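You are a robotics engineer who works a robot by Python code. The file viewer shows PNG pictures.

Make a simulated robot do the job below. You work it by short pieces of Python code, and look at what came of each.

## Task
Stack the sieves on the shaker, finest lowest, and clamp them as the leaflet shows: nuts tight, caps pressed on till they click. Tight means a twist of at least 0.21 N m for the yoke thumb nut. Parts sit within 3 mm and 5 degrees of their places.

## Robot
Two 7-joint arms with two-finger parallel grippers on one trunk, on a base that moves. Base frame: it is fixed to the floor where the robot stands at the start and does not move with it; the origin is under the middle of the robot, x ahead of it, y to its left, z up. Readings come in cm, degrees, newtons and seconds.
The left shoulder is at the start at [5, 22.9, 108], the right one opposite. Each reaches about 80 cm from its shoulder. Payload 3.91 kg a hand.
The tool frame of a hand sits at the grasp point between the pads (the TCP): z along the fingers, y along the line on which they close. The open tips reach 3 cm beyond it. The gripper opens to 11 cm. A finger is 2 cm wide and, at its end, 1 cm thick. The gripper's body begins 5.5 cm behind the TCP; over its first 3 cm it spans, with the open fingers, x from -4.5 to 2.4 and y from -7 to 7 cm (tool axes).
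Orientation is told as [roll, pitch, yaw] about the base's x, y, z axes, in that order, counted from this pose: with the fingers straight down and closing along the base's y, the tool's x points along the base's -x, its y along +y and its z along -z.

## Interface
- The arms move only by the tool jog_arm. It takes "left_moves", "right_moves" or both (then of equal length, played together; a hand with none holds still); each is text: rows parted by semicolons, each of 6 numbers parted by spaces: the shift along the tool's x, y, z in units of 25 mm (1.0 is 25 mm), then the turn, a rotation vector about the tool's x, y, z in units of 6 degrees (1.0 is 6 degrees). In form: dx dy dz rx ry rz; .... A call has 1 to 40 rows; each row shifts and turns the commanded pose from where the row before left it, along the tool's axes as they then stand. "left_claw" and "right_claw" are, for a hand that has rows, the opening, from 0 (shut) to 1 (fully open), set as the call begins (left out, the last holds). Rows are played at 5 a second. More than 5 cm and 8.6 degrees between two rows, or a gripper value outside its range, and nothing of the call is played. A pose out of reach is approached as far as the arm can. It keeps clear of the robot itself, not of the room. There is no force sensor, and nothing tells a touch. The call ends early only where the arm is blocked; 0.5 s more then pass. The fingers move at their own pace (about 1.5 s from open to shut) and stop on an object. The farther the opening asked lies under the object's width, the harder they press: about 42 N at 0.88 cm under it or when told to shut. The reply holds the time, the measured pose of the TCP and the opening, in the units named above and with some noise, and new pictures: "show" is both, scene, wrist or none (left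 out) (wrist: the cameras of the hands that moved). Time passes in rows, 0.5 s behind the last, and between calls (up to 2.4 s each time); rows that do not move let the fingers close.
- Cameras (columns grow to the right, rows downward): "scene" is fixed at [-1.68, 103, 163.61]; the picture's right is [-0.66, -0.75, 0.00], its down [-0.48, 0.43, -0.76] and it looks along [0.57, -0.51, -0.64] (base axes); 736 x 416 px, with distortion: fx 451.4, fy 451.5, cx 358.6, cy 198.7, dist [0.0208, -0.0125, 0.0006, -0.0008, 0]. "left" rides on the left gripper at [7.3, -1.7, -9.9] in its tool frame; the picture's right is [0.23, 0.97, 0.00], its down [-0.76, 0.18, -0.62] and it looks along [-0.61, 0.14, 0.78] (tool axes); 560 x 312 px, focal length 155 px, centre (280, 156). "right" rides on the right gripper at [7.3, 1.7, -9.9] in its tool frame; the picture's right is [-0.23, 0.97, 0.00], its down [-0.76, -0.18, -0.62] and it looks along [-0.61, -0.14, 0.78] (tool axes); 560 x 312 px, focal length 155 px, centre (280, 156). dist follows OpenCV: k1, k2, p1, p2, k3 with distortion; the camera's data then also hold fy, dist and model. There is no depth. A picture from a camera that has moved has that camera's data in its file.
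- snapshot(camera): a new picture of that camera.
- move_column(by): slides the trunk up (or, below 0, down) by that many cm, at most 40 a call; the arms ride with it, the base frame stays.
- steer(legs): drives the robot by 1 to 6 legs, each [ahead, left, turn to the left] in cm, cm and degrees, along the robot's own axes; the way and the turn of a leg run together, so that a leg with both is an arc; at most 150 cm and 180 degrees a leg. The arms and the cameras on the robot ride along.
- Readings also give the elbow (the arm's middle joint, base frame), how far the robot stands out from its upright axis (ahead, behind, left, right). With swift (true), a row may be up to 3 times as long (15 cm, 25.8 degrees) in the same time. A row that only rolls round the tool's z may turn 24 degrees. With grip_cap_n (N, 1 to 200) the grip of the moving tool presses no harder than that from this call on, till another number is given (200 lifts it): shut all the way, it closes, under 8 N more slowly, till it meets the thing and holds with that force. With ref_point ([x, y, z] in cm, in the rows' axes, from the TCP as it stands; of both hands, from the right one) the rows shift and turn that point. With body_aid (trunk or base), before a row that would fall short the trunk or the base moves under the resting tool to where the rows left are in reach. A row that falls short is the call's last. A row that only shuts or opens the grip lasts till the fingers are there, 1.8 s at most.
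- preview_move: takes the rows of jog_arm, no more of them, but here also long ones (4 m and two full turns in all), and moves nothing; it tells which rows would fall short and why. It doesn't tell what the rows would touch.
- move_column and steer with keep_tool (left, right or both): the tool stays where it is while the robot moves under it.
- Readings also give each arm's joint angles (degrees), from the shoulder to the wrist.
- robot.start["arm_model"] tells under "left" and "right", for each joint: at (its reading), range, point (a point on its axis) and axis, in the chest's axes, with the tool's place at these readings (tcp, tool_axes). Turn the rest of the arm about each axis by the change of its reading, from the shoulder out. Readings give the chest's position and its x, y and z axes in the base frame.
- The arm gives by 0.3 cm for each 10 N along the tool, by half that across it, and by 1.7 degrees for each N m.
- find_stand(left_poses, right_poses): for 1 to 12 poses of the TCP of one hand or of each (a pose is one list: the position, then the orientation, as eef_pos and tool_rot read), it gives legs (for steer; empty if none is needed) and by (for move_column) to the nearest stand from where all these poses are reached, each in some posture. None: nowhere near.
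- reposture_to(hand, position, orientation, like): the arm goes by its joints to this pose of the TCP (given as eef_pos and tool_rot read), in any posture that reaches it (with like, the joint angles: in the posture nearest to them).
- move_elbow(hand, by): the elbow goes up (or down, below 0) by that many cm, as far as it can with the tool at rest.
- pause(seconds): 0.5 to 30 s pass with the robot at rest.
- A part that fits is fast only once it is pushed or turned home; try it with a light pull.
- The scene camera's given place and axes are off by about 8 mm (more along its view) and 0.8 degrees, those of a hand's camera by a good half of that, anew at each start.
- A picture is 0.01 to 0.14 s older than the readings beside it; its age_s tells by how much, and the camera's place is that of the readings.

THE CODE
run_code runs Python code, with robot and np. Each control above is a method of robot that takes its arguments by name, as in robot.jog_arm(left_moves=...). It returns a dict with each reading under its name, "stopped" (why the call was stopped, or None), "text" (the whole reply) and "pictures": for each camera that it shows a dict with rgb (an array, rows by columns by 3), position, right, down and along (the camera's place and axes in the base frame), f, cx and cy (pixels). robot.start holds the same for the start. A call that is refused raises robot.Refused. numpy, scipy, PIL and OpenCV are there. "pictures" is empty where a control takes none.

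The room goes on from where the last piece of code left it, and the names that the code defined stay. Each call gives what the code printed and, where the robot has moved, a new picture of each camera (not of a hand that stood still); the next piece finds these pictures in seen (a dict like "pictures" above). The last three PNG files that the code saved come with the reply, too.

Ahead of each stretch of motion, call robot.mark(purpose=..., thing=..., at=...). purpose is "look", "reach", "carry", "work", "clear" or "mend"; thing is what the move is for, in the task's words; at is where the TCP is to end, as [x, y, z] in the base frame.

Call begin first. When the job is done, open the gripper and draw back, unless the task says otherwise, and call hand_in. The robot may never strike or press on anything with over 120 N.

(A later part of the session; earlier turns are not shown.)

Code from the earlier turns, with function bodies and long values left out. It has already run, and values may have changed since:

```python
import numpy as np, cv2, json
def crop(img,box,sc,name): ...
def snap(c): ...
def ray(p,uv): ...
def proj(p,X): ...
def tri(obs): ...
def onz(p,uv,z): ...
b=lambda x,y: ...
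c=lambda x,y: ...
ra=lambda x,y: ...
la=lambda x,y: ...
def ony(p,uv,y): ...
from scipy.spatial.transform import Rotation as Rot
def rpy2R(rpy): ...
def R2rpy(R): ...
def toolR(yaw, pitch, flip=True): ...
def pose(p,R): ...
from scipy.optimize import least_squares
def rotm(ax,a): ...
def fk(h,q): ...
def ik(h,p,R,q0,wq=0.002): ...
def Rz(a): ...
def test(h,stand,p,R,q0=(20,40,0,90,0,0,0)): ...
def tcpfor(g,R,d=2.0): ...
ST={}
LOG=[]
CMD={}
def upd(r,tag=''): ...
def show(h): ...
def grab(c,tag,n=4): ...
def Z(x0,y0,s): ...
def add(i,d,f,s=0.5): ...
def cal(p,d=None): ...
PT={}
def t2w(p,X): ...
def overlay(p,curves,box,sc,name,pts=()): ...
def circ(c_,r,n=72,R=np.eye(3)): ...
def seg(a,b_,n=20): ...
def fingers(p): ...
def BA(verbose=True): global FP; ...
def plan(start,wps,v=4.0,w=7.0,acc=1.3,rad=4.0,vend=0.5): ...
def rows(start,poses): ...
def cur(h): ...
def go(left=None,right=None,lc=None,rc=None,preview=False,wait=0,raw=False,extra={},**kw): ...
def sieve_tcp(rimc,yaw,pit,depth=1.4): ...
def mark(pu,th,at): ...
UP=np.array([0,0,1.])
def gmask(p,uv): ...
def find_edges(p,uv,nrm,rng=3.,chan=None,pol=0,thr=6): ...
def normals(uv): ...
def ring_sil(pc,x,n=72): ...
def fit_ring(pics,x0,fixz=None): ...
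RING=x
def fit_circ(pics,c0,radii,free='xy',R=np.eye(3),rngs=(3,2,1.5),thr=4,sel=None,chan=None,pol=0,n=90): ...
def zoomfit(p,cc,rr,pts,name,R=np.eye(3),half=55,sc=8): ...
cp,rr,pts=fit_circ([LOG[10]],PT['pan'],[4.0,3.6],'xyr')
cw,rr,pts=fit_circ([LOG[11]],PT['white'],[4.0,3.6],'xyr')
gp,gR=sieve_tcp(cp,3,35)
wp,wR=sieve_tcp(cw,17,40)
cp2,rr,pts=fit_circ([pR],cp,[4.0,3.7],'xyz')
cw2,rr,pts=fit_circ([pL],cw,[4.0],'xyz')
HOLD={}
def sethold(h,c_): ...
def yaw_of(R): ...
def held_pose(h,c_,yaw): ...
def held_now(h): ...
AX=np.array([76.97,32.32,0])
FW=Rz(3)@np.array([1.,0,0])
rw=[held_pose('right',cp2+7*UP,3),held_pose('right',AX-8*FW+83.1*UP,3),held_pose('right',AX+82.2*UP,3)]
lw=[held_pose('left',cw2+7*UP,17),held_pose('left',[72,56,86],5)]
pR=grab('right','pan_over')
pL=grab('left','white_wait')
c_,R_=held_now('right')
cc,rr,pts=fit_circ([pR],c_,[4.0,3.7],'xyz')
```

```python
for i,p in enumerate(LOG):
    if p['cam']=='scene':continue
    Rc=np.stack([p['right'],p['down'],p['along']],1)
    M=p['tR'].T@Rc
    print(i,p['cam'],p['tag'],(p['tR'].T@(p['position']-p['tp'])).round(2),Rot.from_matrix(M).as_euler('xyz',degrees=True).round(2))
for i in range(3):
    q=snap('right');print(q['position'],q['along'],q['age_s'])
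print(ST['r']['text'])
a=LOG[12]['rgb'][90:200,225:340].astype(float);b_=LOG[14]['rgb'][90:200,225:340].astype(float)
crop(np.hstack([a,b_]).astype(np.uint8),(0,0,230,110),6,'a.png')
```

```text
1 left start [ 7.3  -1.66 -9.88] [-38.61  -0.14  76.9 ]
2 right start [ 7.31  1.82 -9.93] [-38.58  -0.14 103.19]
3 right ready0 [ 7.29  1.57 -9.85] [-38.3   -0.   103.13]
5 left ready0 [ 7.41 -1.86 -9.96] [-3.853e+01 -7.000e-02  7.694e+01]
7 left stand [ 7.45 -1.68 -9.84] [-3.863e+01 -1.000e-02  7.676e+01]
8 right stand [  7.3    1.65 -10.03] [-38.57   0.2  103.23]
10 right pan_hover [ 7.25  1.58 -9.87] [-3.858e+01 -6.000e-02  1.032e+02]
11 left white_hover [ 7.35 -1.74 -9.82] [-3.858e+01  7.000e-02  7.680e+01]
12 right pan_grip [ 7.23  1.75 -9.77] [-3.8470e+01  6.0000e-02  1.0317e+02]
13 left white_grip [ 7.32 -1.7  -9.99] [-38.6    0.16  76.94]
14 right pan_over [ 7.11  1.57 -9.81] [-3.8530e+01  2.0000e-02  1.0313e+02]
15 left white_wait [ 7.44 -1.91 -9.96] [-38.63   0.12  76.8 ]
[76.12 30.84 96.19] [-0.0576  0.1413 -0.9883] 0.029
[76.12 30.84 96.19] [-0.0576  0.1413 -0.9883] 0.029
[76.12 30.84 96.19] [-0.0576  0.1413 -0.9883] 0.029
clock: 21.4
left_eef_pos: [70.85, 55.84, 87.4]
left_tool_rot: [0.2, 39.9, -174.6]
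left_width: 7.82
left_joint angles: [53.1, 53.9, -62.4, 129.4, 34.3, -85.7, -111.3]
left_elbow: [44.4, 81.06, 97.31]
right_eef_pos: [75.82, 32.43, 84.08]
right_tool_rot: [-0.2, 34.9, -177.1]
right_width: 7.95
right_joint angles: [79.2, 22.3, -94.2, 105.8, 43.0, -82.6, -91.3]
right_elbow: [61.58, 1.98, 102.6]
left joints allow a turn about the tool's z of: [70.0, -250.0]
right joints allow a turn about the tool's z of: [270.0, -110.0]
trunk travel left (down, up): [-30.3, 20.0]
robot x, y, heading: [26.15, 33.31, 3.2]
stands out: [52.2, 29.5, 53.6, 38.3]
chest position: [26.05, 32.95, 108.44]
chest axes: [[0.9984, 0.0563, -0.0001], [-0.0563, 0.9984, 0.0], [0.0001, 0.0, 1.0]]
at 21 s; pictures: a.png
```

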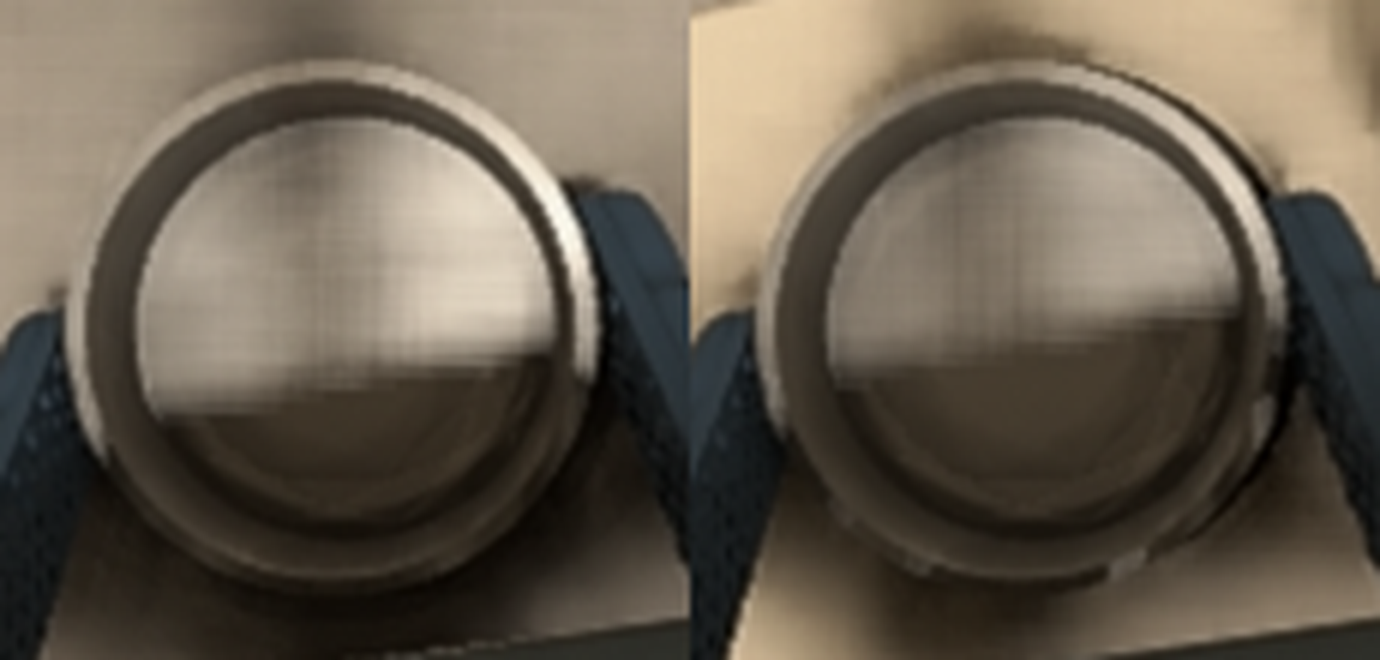

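```python
MT={'left':(np.array([7.31,-1.71,-9.9]),Rot.from_euler('xyz',[-38.56,0,76.85],degrees=True).as_matrix()),'right':(np.array([7.31,1.71,-9.9]),Rot.from_euler('xyz',[-38.56,0,103.15],degrees=True).as_matrix())}
def fixpose(p):
    if p['cam']=='scene' or 'raw' in p: return
    p['raw']={k:p[k].copy() for k in('position','right','down','along','tp','tR')}
    t,M=MT[p['cam']];Rc=np.stack([p['right'],p['down'],p['along']],1)
    R=Rot.from_matrix([p['tR'],Rc@M.T]).mean().as_matrix()
    tp=.87*p['tp']+.13*(p['position']-R@t)
    p['tp'],p['tR']=tp,R;p['position']=tp+R@t;p['right'],p['down'],p['along']=(R@M).T;p.pop('mask',None)
for p in LOG: fixpose(p)
_grab=grab
def grab(c,tag,n=4):
    p=_grab(c,tag,n);fixpose(p);return p
z14=Z(180,60,6);z10=Z(140,0,5)
add(14,dict(sBL=(84,246)),z14)
add(10,dict(sFR=(921,190),sFRb=(893,318),pan=(721,727)),z10)
crop(LOG[14]['rgb'],(330,0,560,130),6,'a.png');crop(LOG[15]['rgb'],(330,70,560,290),5,'b.png')
BA(['pan','ring','rLb','rRb','sFL','sFR','sBL','sBR','sFLb','sFRb','tFR','tFL','white','blue','orange','bFL'])
```

```text
FP [ 0.93  2.96 -0.01]
scene [ 0.74 -0.26  0.6   0.22 -0.06 -0.08] [0.48 0.43 0.32 0.18 0.2  0.14]
left [ 0.22  0.17  0.09 -0.77  0.05  0.07] [0.03 0.07 0.11 0.08 0.07 0.07]
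right [ 0.01 -0.74  0.12 -0.3   0.24  0.37] [0.03 0.07 0.11 0.1  0.06 0.06]
bFL [80.84 17.52 74.06] [0.14 0.09 0.22] [(0, 0.2), (2, 0.5), (5, 0.1), (8, 0.1)]
blue [61.15 46.28 76.  ] [0.14 0.1  0.23] [(0, 0.4), (2, 0.2), (1, 0.7), (5, 0.2)]
orange [62.92 15.31 75.93] [0.1  0.08 0.13] [(0, 0.3), (1, 0.4), (5, 0.1), (3, 0.1)]
pan [61.68 27.15 76.04] [0.06 0.05 0.13] [(0, 0.4), (2, 0.5), (1, 1.1), (5, 1.0), (3, 0.3), (8, 0.3), (10, 0.3)]
rLb [76.68 39.82 78.51] [0.11 0.12 0.19] [(0, 0.3), (2, 1.2), (8, 0.3)]
rRb [77.32 24.91 78.79] [0.11 0.06 0.18] [(0, 0.3), (5, 0.3), (8, 0.1)]
ring [77.29 32.26 78.99] [0.09 0.07 0.15] [(0, 0.6), (8, 0.1), (7, 0.1)]
sBL [83.79 42.53 78.42] [0.12 0.12 0.19] [(0, 0.9), (8, 0.8), (7, 1.6), (14, 1.2)]
sBR [84.98 22.93 78.27] [0.16 0.07 0.2 ] [(8, 0.2), (7, 0.9)]
sFL [69.12 41.67 78.31] [0.08 0.08 0.15] [(0, 0.4), (2, 0.8), (1, 0.4), (5, 0.6), (8, 0.6), (7, 1.6)]
sFLb [69.17 41.54 74.2 ] [0.24 0.1  0.31] [(0, 0.3), (5, 0.1)]
sFR [70.37 22.07 78.32] [0.07 0.05 0.14] [(0, 0.8), (1, 1.0), (5, 0.5), (8, 0.1), (7, 0.3), (10, 0.4)]
sFRb [70.3  22.16 74.14] [0.09 0.07 0.15] [(5, 1.6), (3, 0.1), (10, 0.4)]
tFL [48.75 96.75 73.5 ] [0.2  0.25 0.35] [(1, 0.2), (7, 0.1)]
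tFR [ 55.82 -34.62  73.79] [0.12 0.19 0.21] [(0, 1.2), (2, 0.6), (5, 0.2), (3, 0.2)]
white [93.82 78.61 75.98] [0.2  0.13 0.23] [(0, 0.2), (2, 0.5), (7, 0.1)]
at 21 s; pictures: a.png, b.png
```

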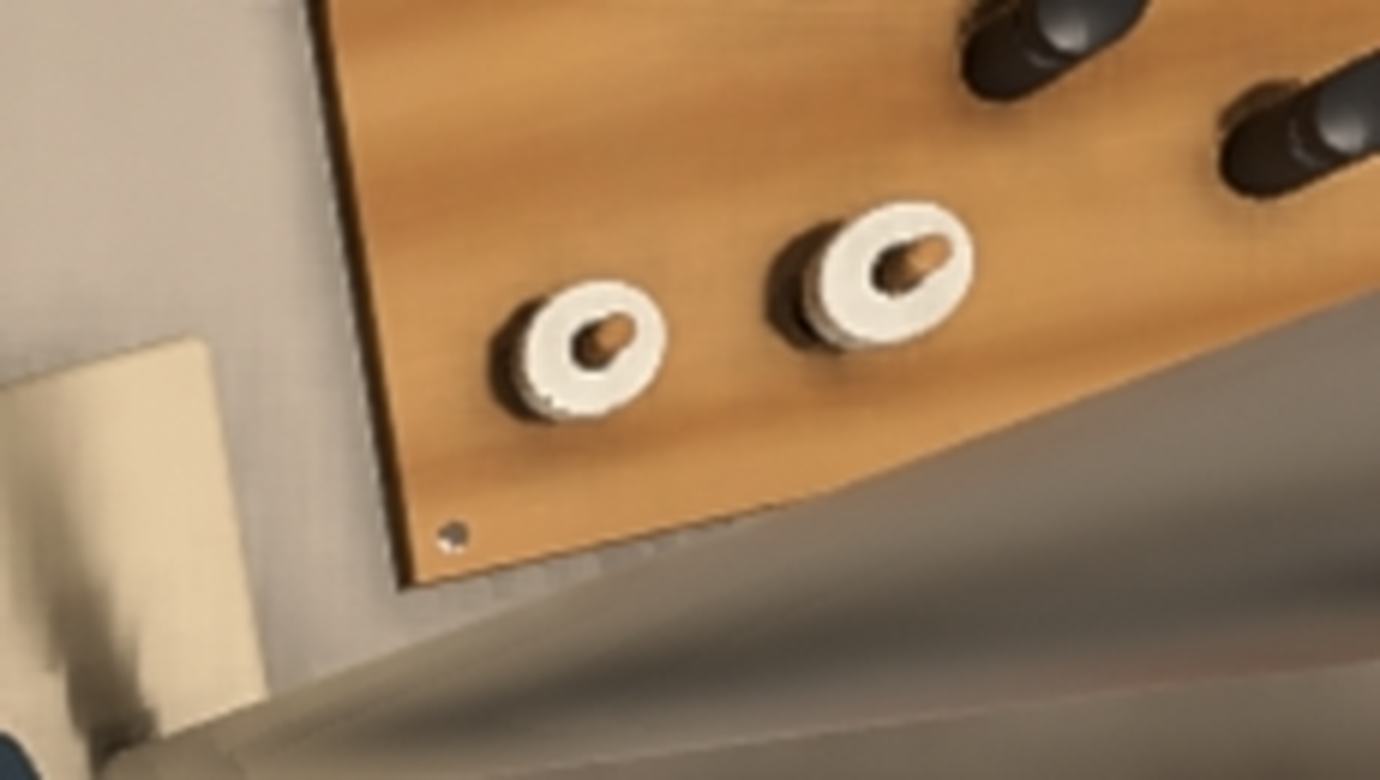

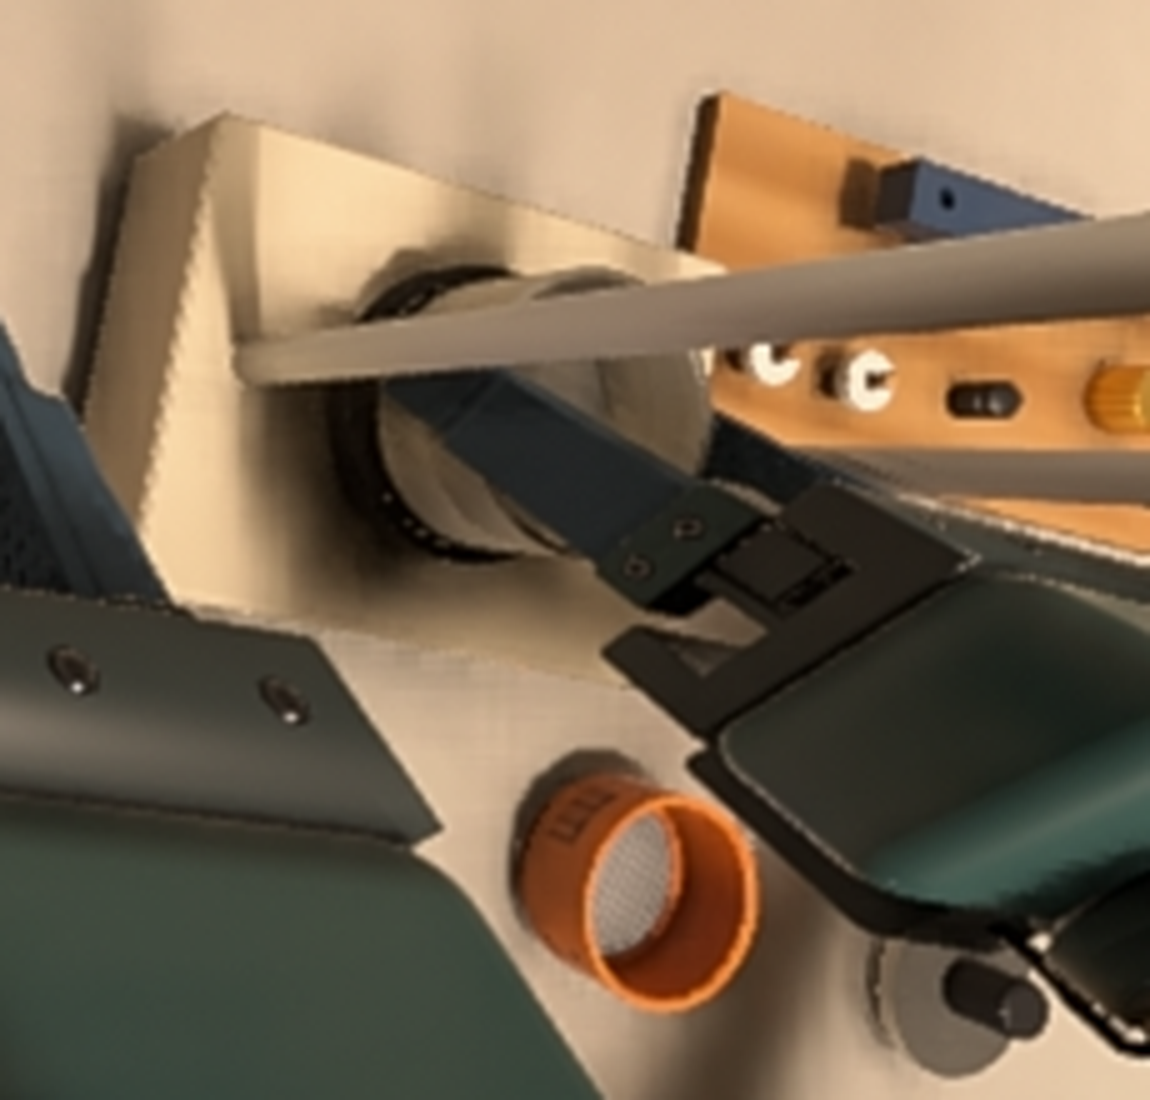

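```python
def rod_sil(pc,xy,r_,zs):
    d=np.array(xy)-pc['position'][:2];L=np.linalg.norm(d);d=d/L;n=np.array([-d[1],d[0]]);s=r_/L;c_=np.sqrt(1-s*s)
    return [np.c_[np.tile(np.array(xy)+r_*(sg*c_*n-s*d),(len(zs),1)),zs] for sg in(1,-1)]
def rod_edges(p,xy,r_,zs,rng,thr=5):
    pc=cal(p);out=[]
    for k,P in enumerate(rod_sil(pc,xy,r_,zs)):
        dep=(P-pc['position'])@pc['along'];uv=proj(pc,P);tg=proj(pc,P+[0,0,.01])-uv;tg/=np.linalg.norm(tg,axis=1)[:,None];n=np.c_[tg[:,1],-tg[:,0]]
        good=dep>3;uv[~good]=0
        e,ok=find_edges(p,uv,n,rng,thr=thr);ok&=gmask(p,uv)&good;out.append((k,e,n,ok))
    return out
def fit_rod(pics,xy,r_=.6,z0=79.5,z1=102,freer=False,rngs=(5,3,1.5),n=70):
    zs=np.linspace(z0,z1,n);y=np.r_[xy,r_]
    for rng in rngs:
        D=[(cal(p),)+x for p in pics for x in rod_edges(p,y[:2],y[2],zs,rng)]
        f=lambda y:np.concatenate([((proj(pc,rod_sil(pc,y[:2],y[2],zs)[k])-e)*n_).sum(1)[ok] for pc,k,e,n_,ok in D]+[[(y[2]-r_)*(1 if freer else 500)]])
        r=least_squares(f,y,loss='cauchy',f_scale=.4);y=r.x
    print('rod',y.round(2),np.median(abs(r.fun)).round(2),len(r.fun));return y
for ids in([14],[8,14],[7,15],[0,5,7,8,14,15]):
    print(ids);a=fit_rod([LOG[i] for i in ids],PT['rLb'][:2],freer=len(ids)>1);b_=fit_rod([LOG[i] for i in ids],PT['rRb'][:2],freer=len(ids)>1);print('mid',((a+b_)/2).round(2),np.linalg.norm(a[:2]-b_[:2]).round(2))
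RL,RR=a,b_
x,e_,n_=fit_ring([8,10],RING);print('right',x.round(2),e_,n_)
x,e_,n_=fit_ring([5,7],RING);print('left',x.round(2),e_,n_)
x,e_,n_=fit_ring([5,7,8,10,0],RING);print('all',x.round(2),e_,n_);RING=x
cc,rr,pts=fit_circ([LOG[14]],held_now('right')[0],[4.0,3.7],'xyz')
zs=np.linspace(78.5,95,80)
overlay(LOG[14],rod_sil(cal(LOG[14]),RL[:2],RL[2],zs)+rod_sil(cal(LOG[14]),RR[:2],RR[2],zs)+ring_sil(cal(LOG[14]),RING),(0,40,560,230),2.8,'a.png');
```

```text
[14]
rod [76.69 39.36  0.6 ] 0.17 64
rod [77.47 25.37  0.6 ] 0.12 62
mid [77.08 32.36  0.6 ] 14.01
[8, 14]
rod [76.68 39.91  0.64] 0.13 145
rod [77.53 24.9   0.64] 0.16 115
mid [77.1  32.41  0.64] 15.03
[7, 15]
rod [76.71 39.98  0.65] 0.21 142
rod [77.48 25.35  0.61] 0.16 34
mid [77.1  32.67  0.63] 14.65
[0, 5, 7, 8, 14, 15]
rod [76.68 39.92  0.64] 0.22 417
rod [77.53 24.89  0.64] 0.22 300
mid [77.11 32.4   0.64] 15.05
right [77.16 32.45 78.41  4.15  4.7   0.6 ] 0.07762957157317078 200
left [77.16 32.25 78.49  4.2   4.66  0.66] 0.09271687710763016 155
all [77.07 32.36 78.6   4.14  4.69  0.57] 0.19142137592859776 499
fit [77.02 32.58 82.43] [4.  3.7] med 0.13 n 139
at 21 s; pictures: a.png
```

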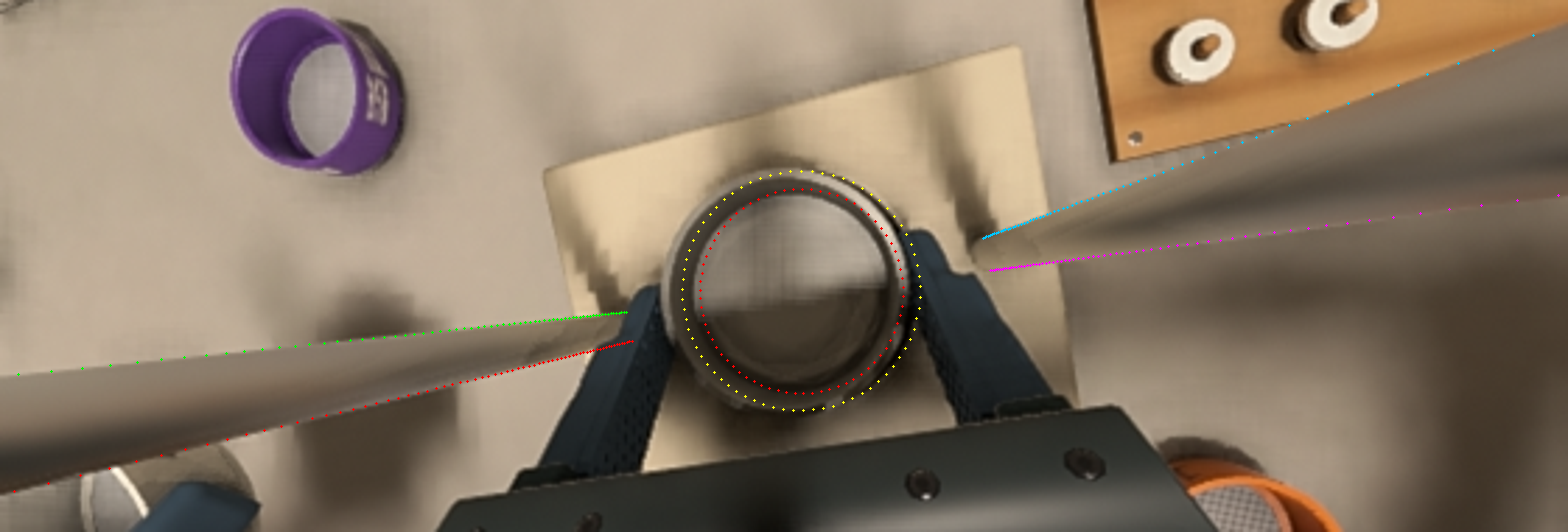

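```python
YAW=3.24;FW=Rz(YAW)@np.array([1.,0,0]);LF=Rz(YAW)@np.array([0,1.,0]);AX=np.array([77.1,32.4,0])
def fit_axis(p,z0=79.5,z1=102.5,rngs=(4,2,1.5)):
    zs=np.linspace(z0,z1,90);y=np.r_[AX[:2],.645];pc=cal(p)
    for rng in rngs:
        D=[(s,)+x for s in(1,-1) for x in rod_edges(p,y[:2]+s*7.5*LF[:2],y[2],zs,rng)]
        f=lambda y:np.concatenate([((proj(pc,rod_sil(pc,y[:2]+s*7.5*LF[:2],y[2],zs)[k])-e)*n_).sum(1)[ok] for s,k,e,n_,ok in D]+[[(y[2]-.645)*20],(y[:2]-AX[:2])*2])
        r=least_squares(f,y,loss='cauchy',f_scale=.4);y=r.x
    print('axis',y.round(3),np.median(abs(r.fun)).round(2),len(r.fun));return np.r_[y[:2],0]
ax=fit_axis(LOG[14]);d=(ax+AX)/2-cc;d[2]=0;print(d)
p0,R0c=CMD['right']
mark('carry','pan into the ring on the shaker',p0+d-1.8*UP)
go(right=[(p0+d-.5*UP,R0c),(p0+d-1.8*UP,R0c)],v=.8,acc=.6,vend=.2,rad=.3)
pR=grab('right','pan_down');cc2,rr,pts=fit_circ([pR],held_now('right')[0],[4.0,3.7],'xyz');fit_axis(pR)
overlay(pR,[circ(cc2,4.0)]+ring_sil(cal(pR),RING),(180,60,390,215),6,'a.png');
```

```text
axis [77.097 32.438  0.644] 0.21 173
[ 0.07626986 -0.15851406  0.        ]
4 rows right [75.87 32.24 82.9 ] err [0.02 0.05 0.74] [ 0.1 -0.2 -0.1] w 7.95 q [ 77.9  22.4 -95.1 105.   41.2 -81.5 -91. ] el [61.66, 1.92, 102.14] cz 108.48
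["right joints allow a turn about the tool's z of: [260.0, -110.0]"]
pic 16 right pan_down
fit [77.09 32.35 81.28] [4.  3.7] med 0.12 n 144
axis [77.074 32.336  0.636] 0.16 165
at 22 s; pictures: scene, right, a.png
```

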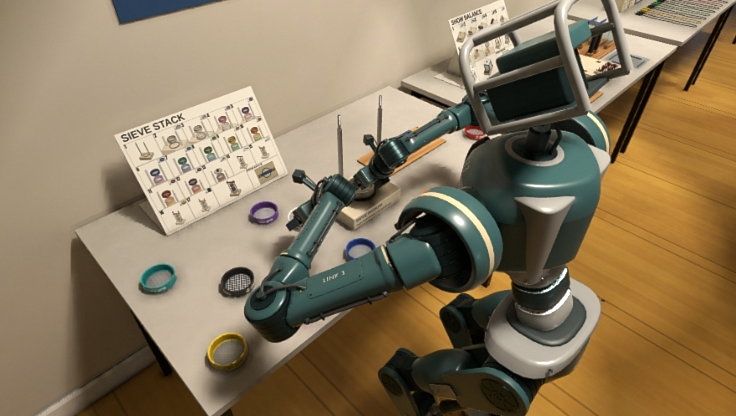

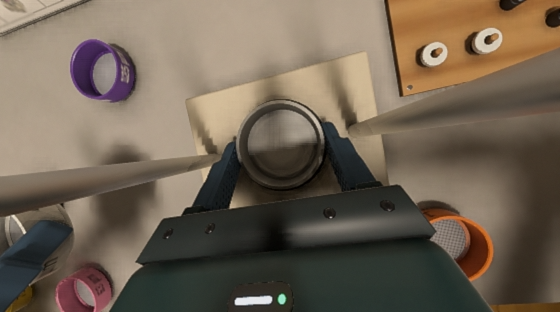

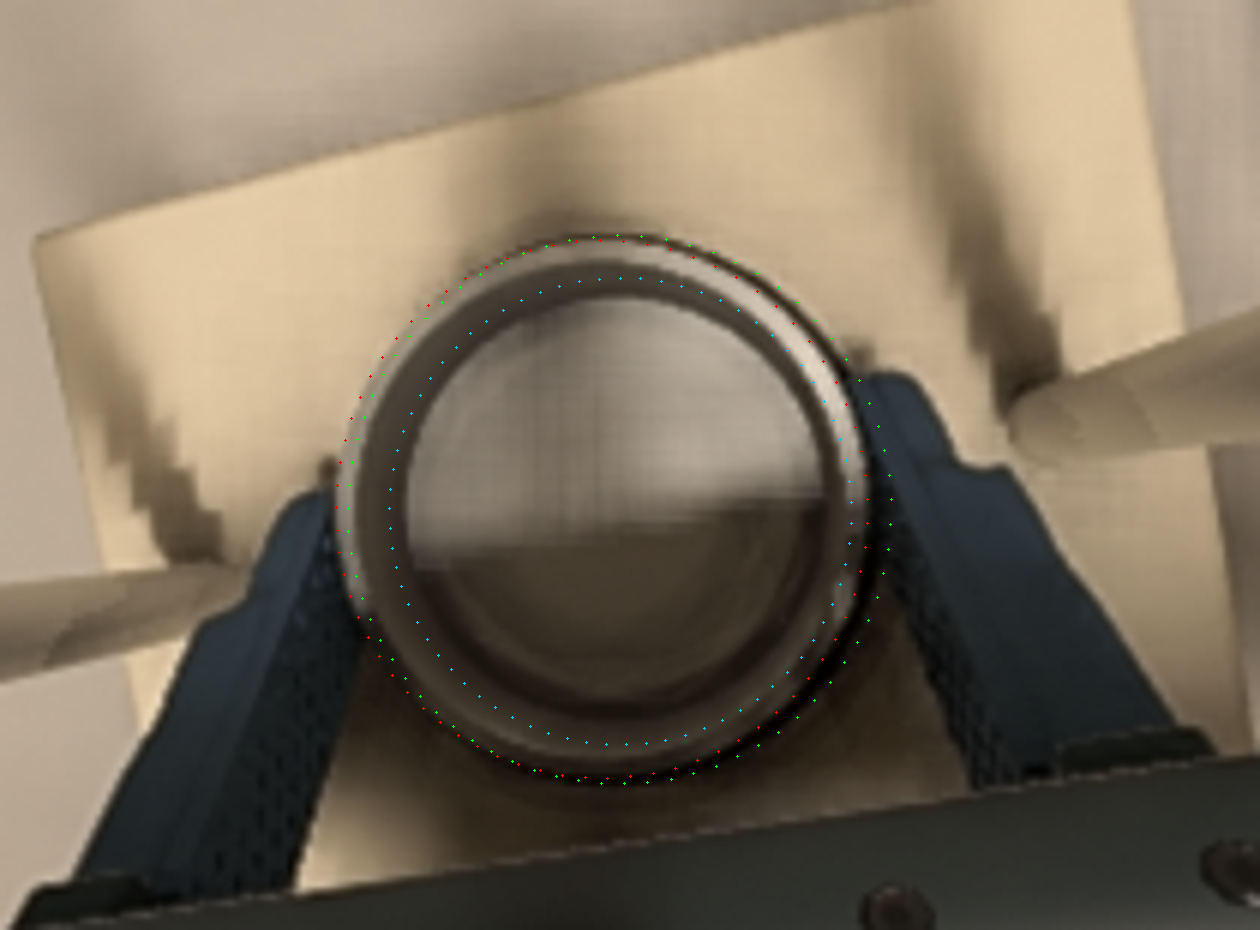

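```python
fit_circ([LOG[16]],cc2-2.6*UP,[3.7],'xyz')
pL=grab('left','side_pan')
overlay(pL,[circ(cc2,4.0),circ(cc2-2.8*UP,4.0)]+ring_sil(cal(pL),RING),(380,105,490,200),11,'a.png')
overlay(LOG[3],[circ([61.68,27.3,76.15],4.0),circ([61.68,27.3,73.4],4.0),circ([62.92,15.35,76.05],4.0),circ([62.92,15.35,74.0],4.0),circ([62.92,15.35,73.4],3.5)],(35,5,165,105),10,'b.png');
```

```text
fit [77.1  32.38 78.89] [3.7] med 0.1 n 89
pic 17 left side_pan
at 22 s; pictures: a.png, b.png
```

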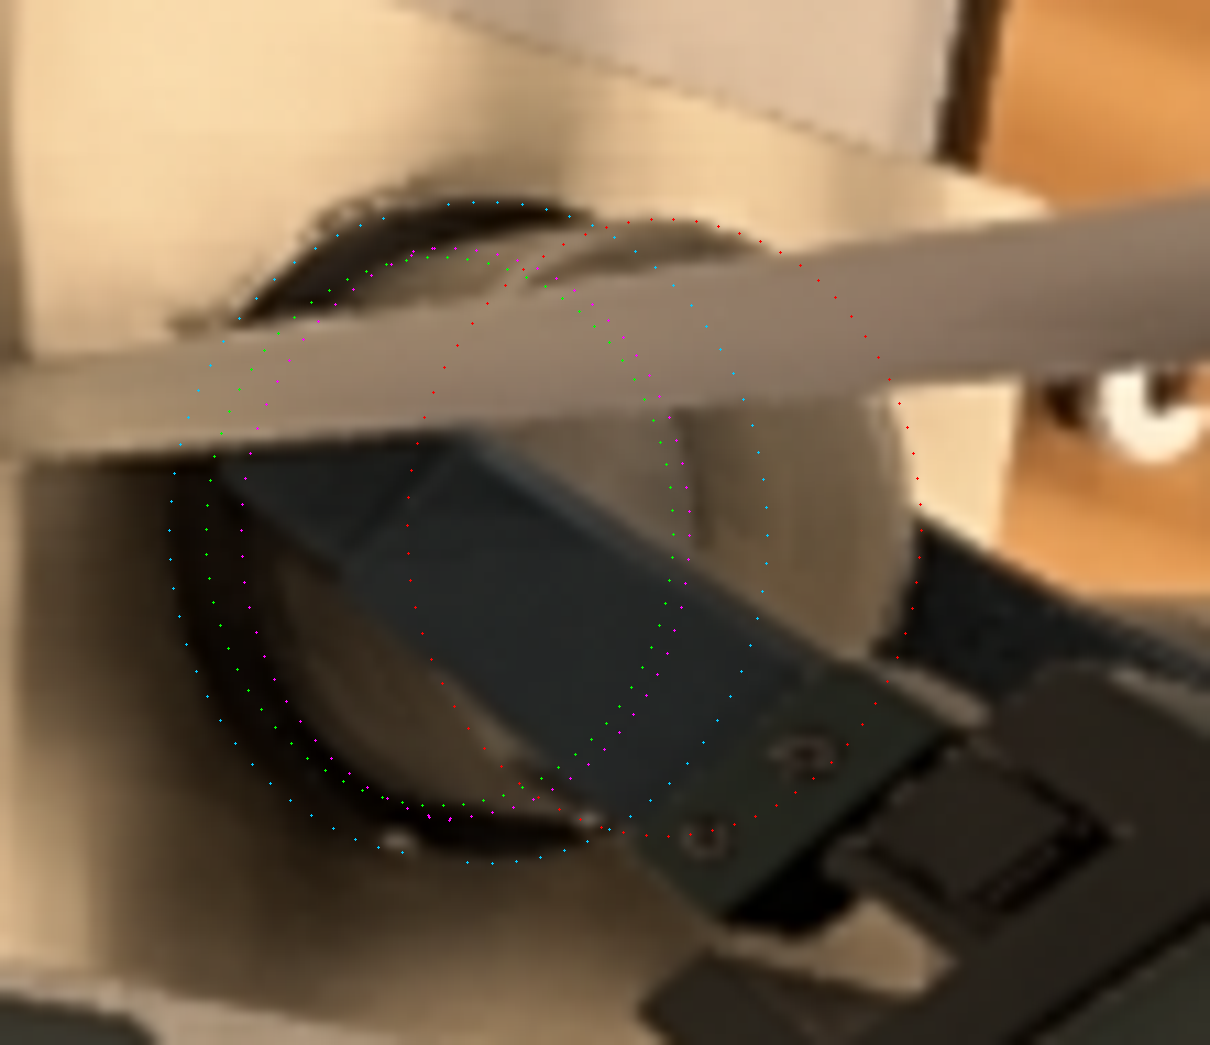

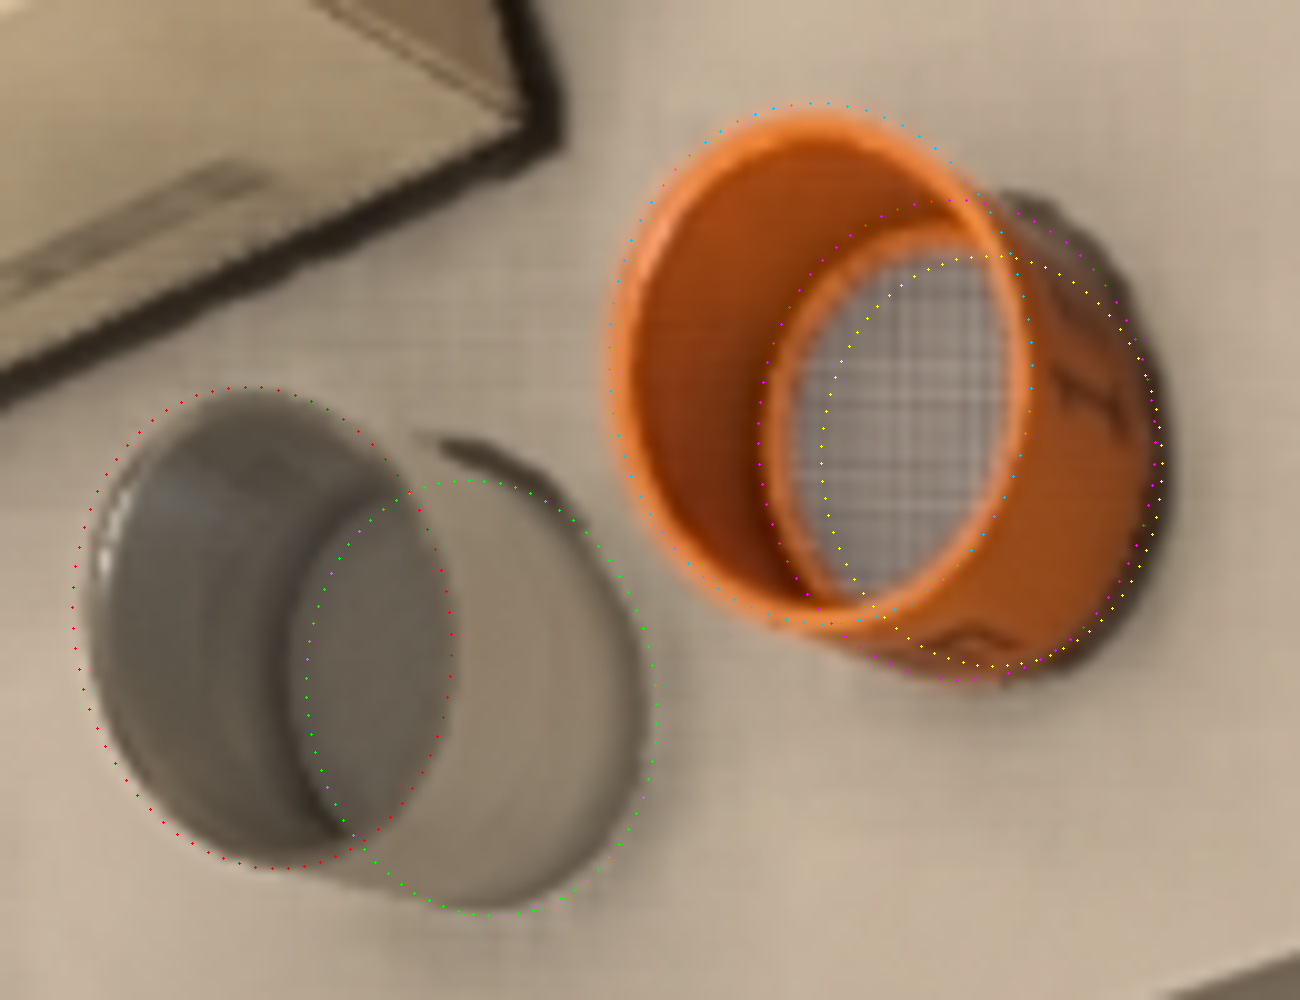

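```python
def release(h,w=9.2,up=0.0):
    p0,R_=CMD[h];ps=[(p0+up*UP,R_)]*(3 if up else 1)
    return go(**{h:ps,h[0]+'c':w},raw=True)
mark('clear','pan',CMD['right'][0]+.6*UP)
release('right',9.2,.6)
pR=grab('right','pan_free');top,rr,pts=fit_circ([pR],cc2,[4.0,3.7],'xyz');fit_axis(pR)
cwh,rr,pts=fit_circ([LOG[17]],held_now('left')[0],[4.0],'xyz');print(held_now('left')[0]);sethold('left',cwh);print(HOLD['left']['o'])
zoomfit(LOG[17],cwh,rr,pts,'a.png',half=60,sc=6);
```

```text
3 rows right [75.89 32.24 82.91] err [0.04 0.05 0.15] [ 0.1  0.2 -0. ] w 9.22 q [ 78.1  22.4 -95.  105.   41.8 -81.6 -91.3] el [61.66, 1.92, 102.14] cz 108.38
["right joints allow a turn about the tool's z of: [270.0, -110.0]"]
pic 18 right pan_free
fit [77.09 32.37 81.27] [4.  3.7] med 0.14 n 168
axis [77.08  32.354  0.635] 0.16 155
fit [72.23 55.99 86.04] [4.] med 0.09 n 54
[72.08382219 55.98564461 86.0365834 ]
[ 0.21148794 -0.00312168  1.87535232]
at 23 s; pictures: scene, right, a.png
```

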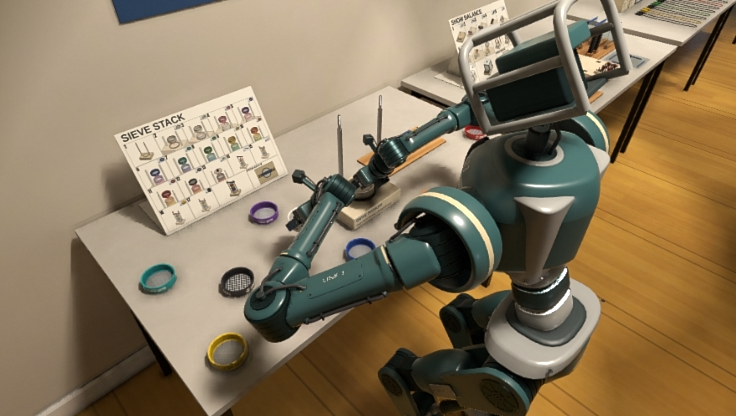

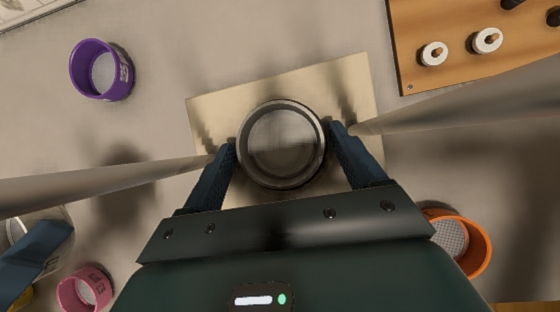

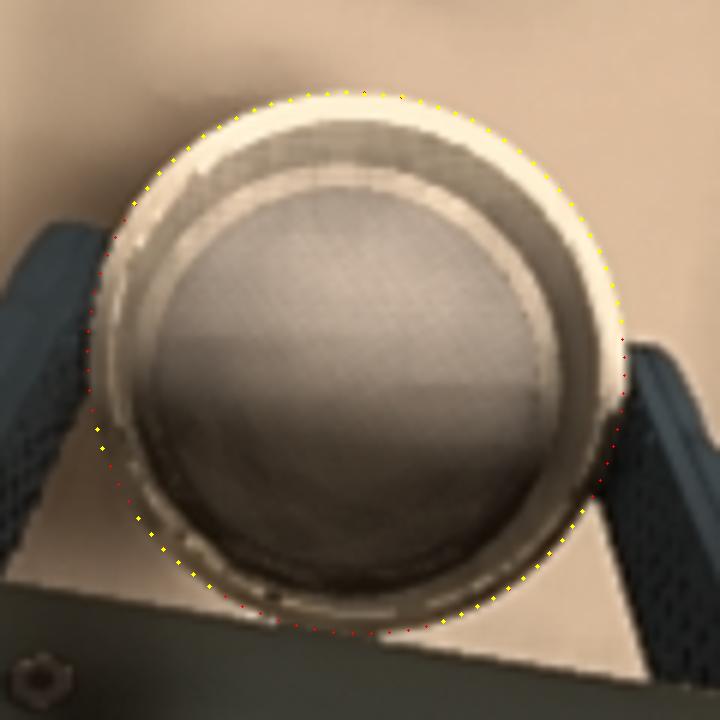

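```python
def seq(h,wps,delay=0,**kw):
    st=cur(h);return [st]*delay+plan(st,wps,**kw)
def mind(A,B):
    n=max(len(A),len(B));g=lambda X,i:X[min(i,len(X)-1)][0];return min(np.linalg.norm(g(A,i)-g(B,i)) for i in range(n))
TOP=np.array([77.09,32.37,81.27])
def in_path(h,zrim,side):
    # front of the shaker, then straight in between the rods
    return [held_pose(h,AX-8.8*FW+side*9*LF+(zrim+1.2)*UP,YAW),held_pose(h,AX-8.8*FW+(zrim+1.2)*UP,YAW),held_pose(h,AX-1*FW+(zrim+.8)*UP,YAW),held_pose(h,AX+zrim*UP,YAW)]
def out_path(h,side):
    p0,R_=CMD[h];return [(p0+2.6*UP-.6*FW,R_),(p0+3.2*UP-8.5*FW,R_),(p0+3.4*UP-9.5*FW+side*12*LF,R_)]
gp,gR=sieve_tcp([PT['green'][0],PT['green'][1],76.05],-28,40)
A=seq('right',out_path('right',-1)+[(gp+5*UP,gR)],rad=3.5)
B=seq('left',in_path('left',TOP[2]+3.4,1),delay=5,rad=3.5,v=3.2)
print(len(A),len(B),mind(A,B))
go(right=A,left=B,raw=True,preview=True)
```

```text
22 19 24.009759570581224
22 rows: every row is in reach
at 23 s; pictures: scene
```

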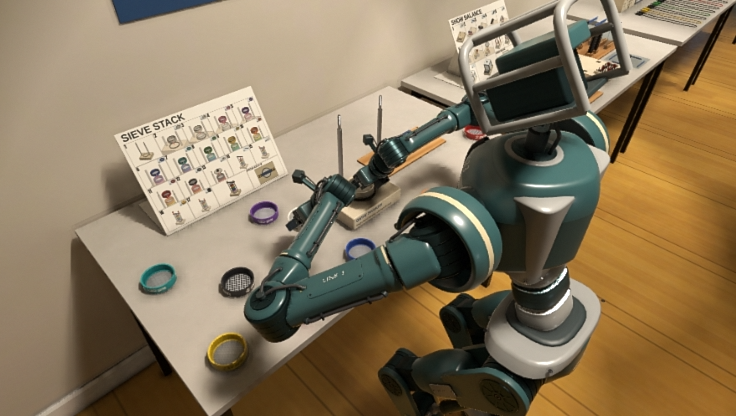

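```python
def boxpts(xr,yr,zr,st=.5):
    g=[np.linspace(a,b_,max(2,int(abs(b_-a)/st)+1)) for a,b_ in(xr,yr,zr)]
    return np.array(np.meshgrid(*g)).reshape(3,-1).T
def handpts(h,w):
    cy=-1.7 if h=='left' else 1.7;w=w/2
    P=[boxpts((-1,1),(s*w,s*(w+1.0)),(0.3,3)) for s in(1,-1)]+[boxpts((-1.1,1.1),(s*w,s*(w+1.5)),(-5.5,.3)) for s in(1,-1)]
    P+=[boxpts((-4.5,2.4),(-7,7),(-8.5,-5.5),.8),boxpts((6,9.5),(cy-1.8,cy+1.8),(-12.5,-9)),boxpts((-5,4),(-5,5),(-22,-8.5),1.5)]
    return np.vstack(P)
def clearance(h,poses,w,held=None,ztop=107.5):
    H=handpts(h,w)
    if held is not None: H=np.vstack([H,held])
    best=(99,None);zmin=999
    for i in range(len(poses)):
      for u in((0,.5) if i<len(poses)-1 else (0,)):
        p,R=poses[i];p=p+(u*(poses[i+1][0]-p) if u else 0);X=H@R.T+p;zmin=min(zmin,X[:,2].min());X=X[X[:,2]<ztop]
        if len(X)==0: continue
        for s in(1,-1):
            d=np.linalg.norm(X[:,:2]-(AX+s*7.5*LF)[:2],axis=1).min()-.65
            if d<best[0]:best=(round(d,2),i)
    return best,round(zmin,2)
def heldsieve(h): return np.vstack([circ([0,0,z],4.0,36) for z in(0,-2.6)])@HOLD[h]['Rs'].T+HOLD[h]['o']
cA,cB=clearance('right',A,9.2),clearance('left',B,8,heldsieve('left'));print(cA,cB)
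assert cA[0][0]>.7 and cB[0][0]>.7
mark('carry','white 45 µm sieve onto the pan',B[-1][0])
go(right=A,left=B,raw=True)
def over(h,tag):
    p=grab(h,tag);c_,R_=held_now(h);print('pred',c_.round(2))
    cc,rr,pts=fit_circ([p],c_,[4.0],'xyz');ax=fit_axis(p,z0=c_[2]-2)
    zoomfit(p,cc,rr,pts,'a.png',half=70,sc=6);return cc,ax
cc,ax=over('left','white_over');pG=grab('right','green_hover')
```

```text
((np.float64(0.67), 0), np.float64(79.62)) ((np.float64(1.37), 18), np.float64(82.05))
Traceback (most recent call last):
  File "code28", line 24, in <module>
    assert cA[0][0]>.7 and cB[0][0]>.7
           ^^^^^^^^^^^^^^^^^^^^^^^^^^^
AssertionError
at 23 s; pictures: none, as the robot has not moved
```

```python
mark('carry','white 45 µm sieve onto the pan',B[-1][0])
go(right=A,left=B,raw=True)
def over(h,tag):
    p=grab(h,tag);c_,R_=held_now(h);print('pred',c_.round(2))
    cc,rr,pts=fit_circ([p],c_,[4.0],'xyz');ax=fit_axis(p,z0=c_[2]-2)
    zoomfit(p,cc,rr,pts,'a.png',half=70,sc=6);return cc,ax
cc,ax=over('left','white_over');pG=grab('right','green_hover')
```

```text
22 rows left [75.94 32.34 86.04] err [0.21 0.02 0.07] [-0.2  0.1 -0.2] w 7.82 q [  61.1    8.1  -73.7   99.2   22.9  -97.  -104.5] el [56.87, 60.22, 93.71] cz 108.35
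22 rows right [ 90.12 -23.88  82.71] err [0.01 0.02 0.15] [-0.2  0.2  0. ] w 9.22 q [  78.1   60.5  -93.6   54.6   68.6  -40.9 -141.2] el [50.47, -14.47, 104.83] cz 108.35
["left joints allow a turn about the tool's z of: [110.0, -150.0]", "right joints allow a turn about the tool's z of: [320.0, -30.0]"]
pic 19 left white_over
pred [77.3  32.41 84.74]
fit [77.3  32.4  84.67] [4.] med 0.14 n 55
axis [77.244 32.415  0.639] 0.18 203
pic 20 right green_hover
at 28 s; pictures: scene, right, left, a.png
```

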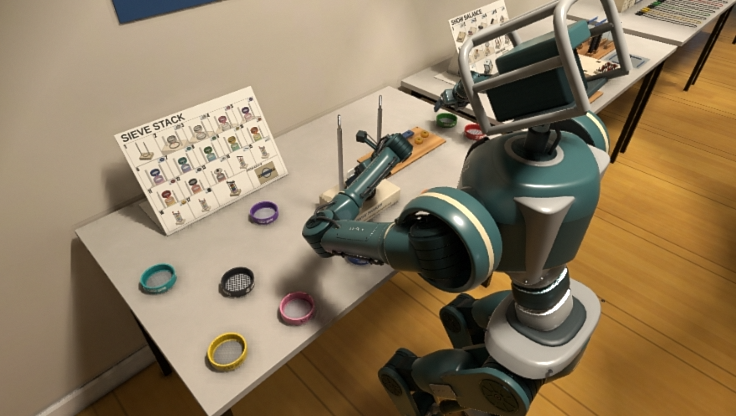

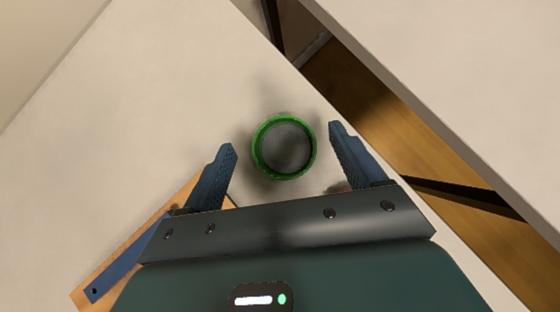

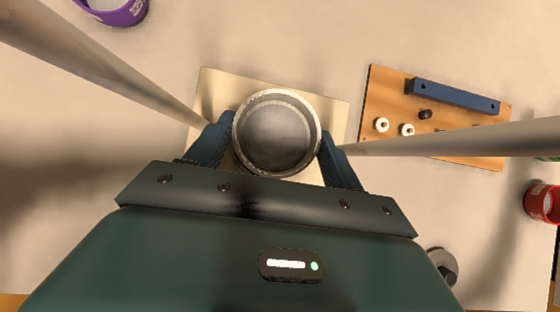

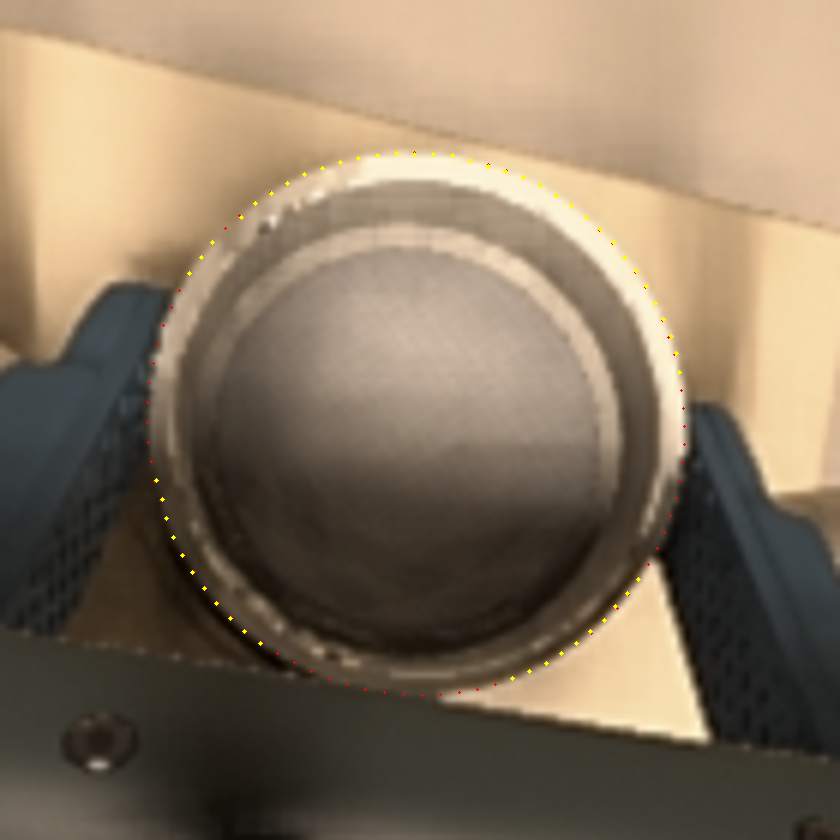

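```python
def lower(h,cc,ax,zseat,name,push=.15):
    d=ax-cc;d[2]=0;p0,R_=CMD[h];dz=cc[2]-zseat+push
    mark('carry',name,p0+d-dz*UP)
    go(**{h:[(p0+d-.45*UP,R_),(p0+d-dz*UP,R_)]},v=.8,acc=.6,vend=.2,rad=.3)
    p=grab(h,name+'_down');c2,rr,pts=fit_circ([p],held_now(h)[0],[4.0],'xyz');a2=fit_axis(p,z0=c2[2]-2);print('off',(c2-a2)[:2].round(2),'z',c2[2].round(2),'want',round(zseat,2))
    return c2
c2=lower('left',cc,ax,TOP[2]+2.0,'white sieve onto the pan')
```

```text
4 rows left [75.8  32.24 84.53] err [ 0.13 -0.09  0.11] [-0.1  0.1 -0.1] w 7.82 q [  59.9    8.5  -74.9   98.7   21.6  -95.4 -103.8] el [56.67, 60.48, 93.33] cz 108.36
["left joints allow a turn about the tool's z of: [120.0, -150.0]"]
pic 21 left white sieve onto the pan_down
fit [77.19 32.32 83.16] [4.] med 0.12 n 55
axis [77.211 32.283  0.639] 0.15 190
off [-0.02  0.03] z 83.16 want 83.27
at 29 s; pictures: scene, left
```

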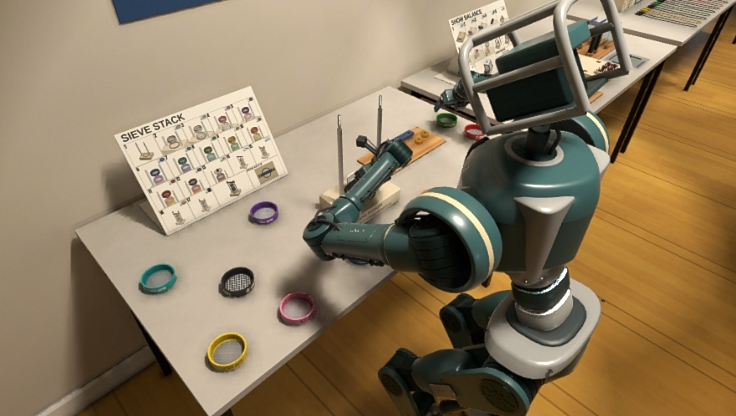

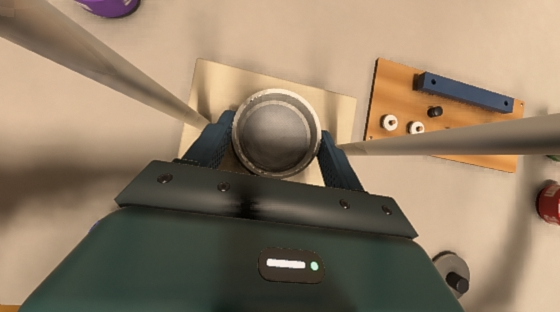

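```python
def letgo(h,name,c2,up=0.0,w=9.2):
    mark('clear',name,CMD[h][0]+up*UP);release(h,w,up)
    p=grab(h,name+'_free');c3,rr,pts=fit_circ([p],c2,[4.0],'xyz');a3=fit_axis(p,z0=c3[2]-2)
    print('rest off',(c3-a3)[:2].round(2),'z',c3[2].round(2),'moved',(c3-c2).round(2));return c3,a3
c3,a3=letgo('left','white sieve',c2)
```

```text
1 rows left [75.85 32.32 84.47] err [ 0.18 -0.01  0.05] [-0.1  0.1 -0.1] w 9.27 q [  59.8    8.5  -75.    98.7   21.5  -95.3 -103.8] el [56.78, 60.41, 93.26] cz 108.35
["left joints allow a turn about the tool's z of: [120.0, -150.0]"]
pic 22 left white sieve_free
fit [77.22 32.32 83.22] [4.] med 0.16 n 72
axis [77.265 32.377  0.639] 0.16 174
rest off [-0.05 -0.06] z 83.22 moved [0.03 0.   0.06]
at 30 s; pictures: scene, left
```

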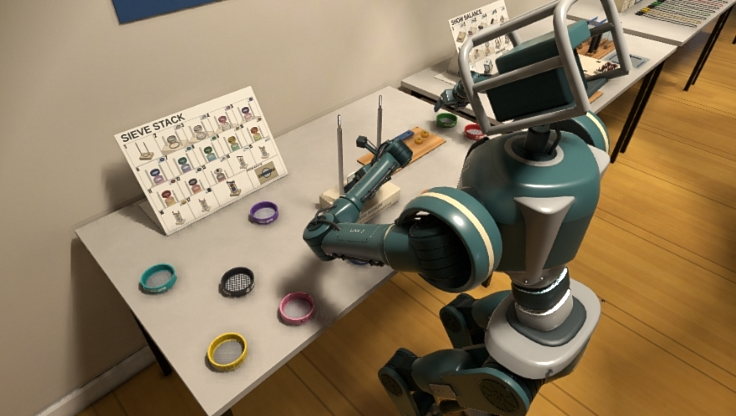

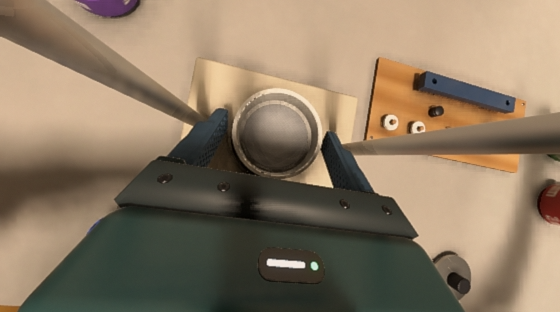

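```python
AXC={}
def note_axis(h,off=np.zeros(3)):
    p0,R_=CMD[h];x=p0+R_@HOLD[h]['o']-off;x[2]=0;AXC[h]=x;print('AXC',h,x.round(2))
note_axis('left');AXC['right']=np.array([77.05,32.3,0]);TOP=np.array([77.1,32.4,83.24])
def in_path(h,zrim,side):
    A_=AXC[h]
    return [held_pose(h,A_-8.8*FW+side*9*LF+(zrim+1.2)*UP,YAW),held_pose(h,A_-8.8*FW+(zrim+1.2)*UP,YAW),held_pose(h,A_-1*FW+(zrim+.8)*UP,YAW),held_pose(h,A_+zrim*UP,YAW)]
def rimof(n): return np.array([PT[n][0],PT[n][1],76.05])
gp,gR=sieve_tcp(rimof('pink'),-8,35)
A=seq('left',out_path('left',1)+[(gp+3*UP,gR)],rad=3.5)
print(clearance('left',A,9.6));r=go(left=A+[(gp,gR)],raw=True,preview=True)
```

```text
AXC left [77.04 32.41  0.  ]
((np.float64(0.67), 0), np.float64(77.62))
18 rows: left hand would fall short: row 11, 12, 13, 14, 15, 16 (row 11: joint 4 at its end (1 is at the shoulder); short by 3.8 cm and 2.0 degrees; another posture of the arm reaches the last pose; with body_aid the robot looks for a place from which the rows are in reach)
at 30 s; pictures: scene
```

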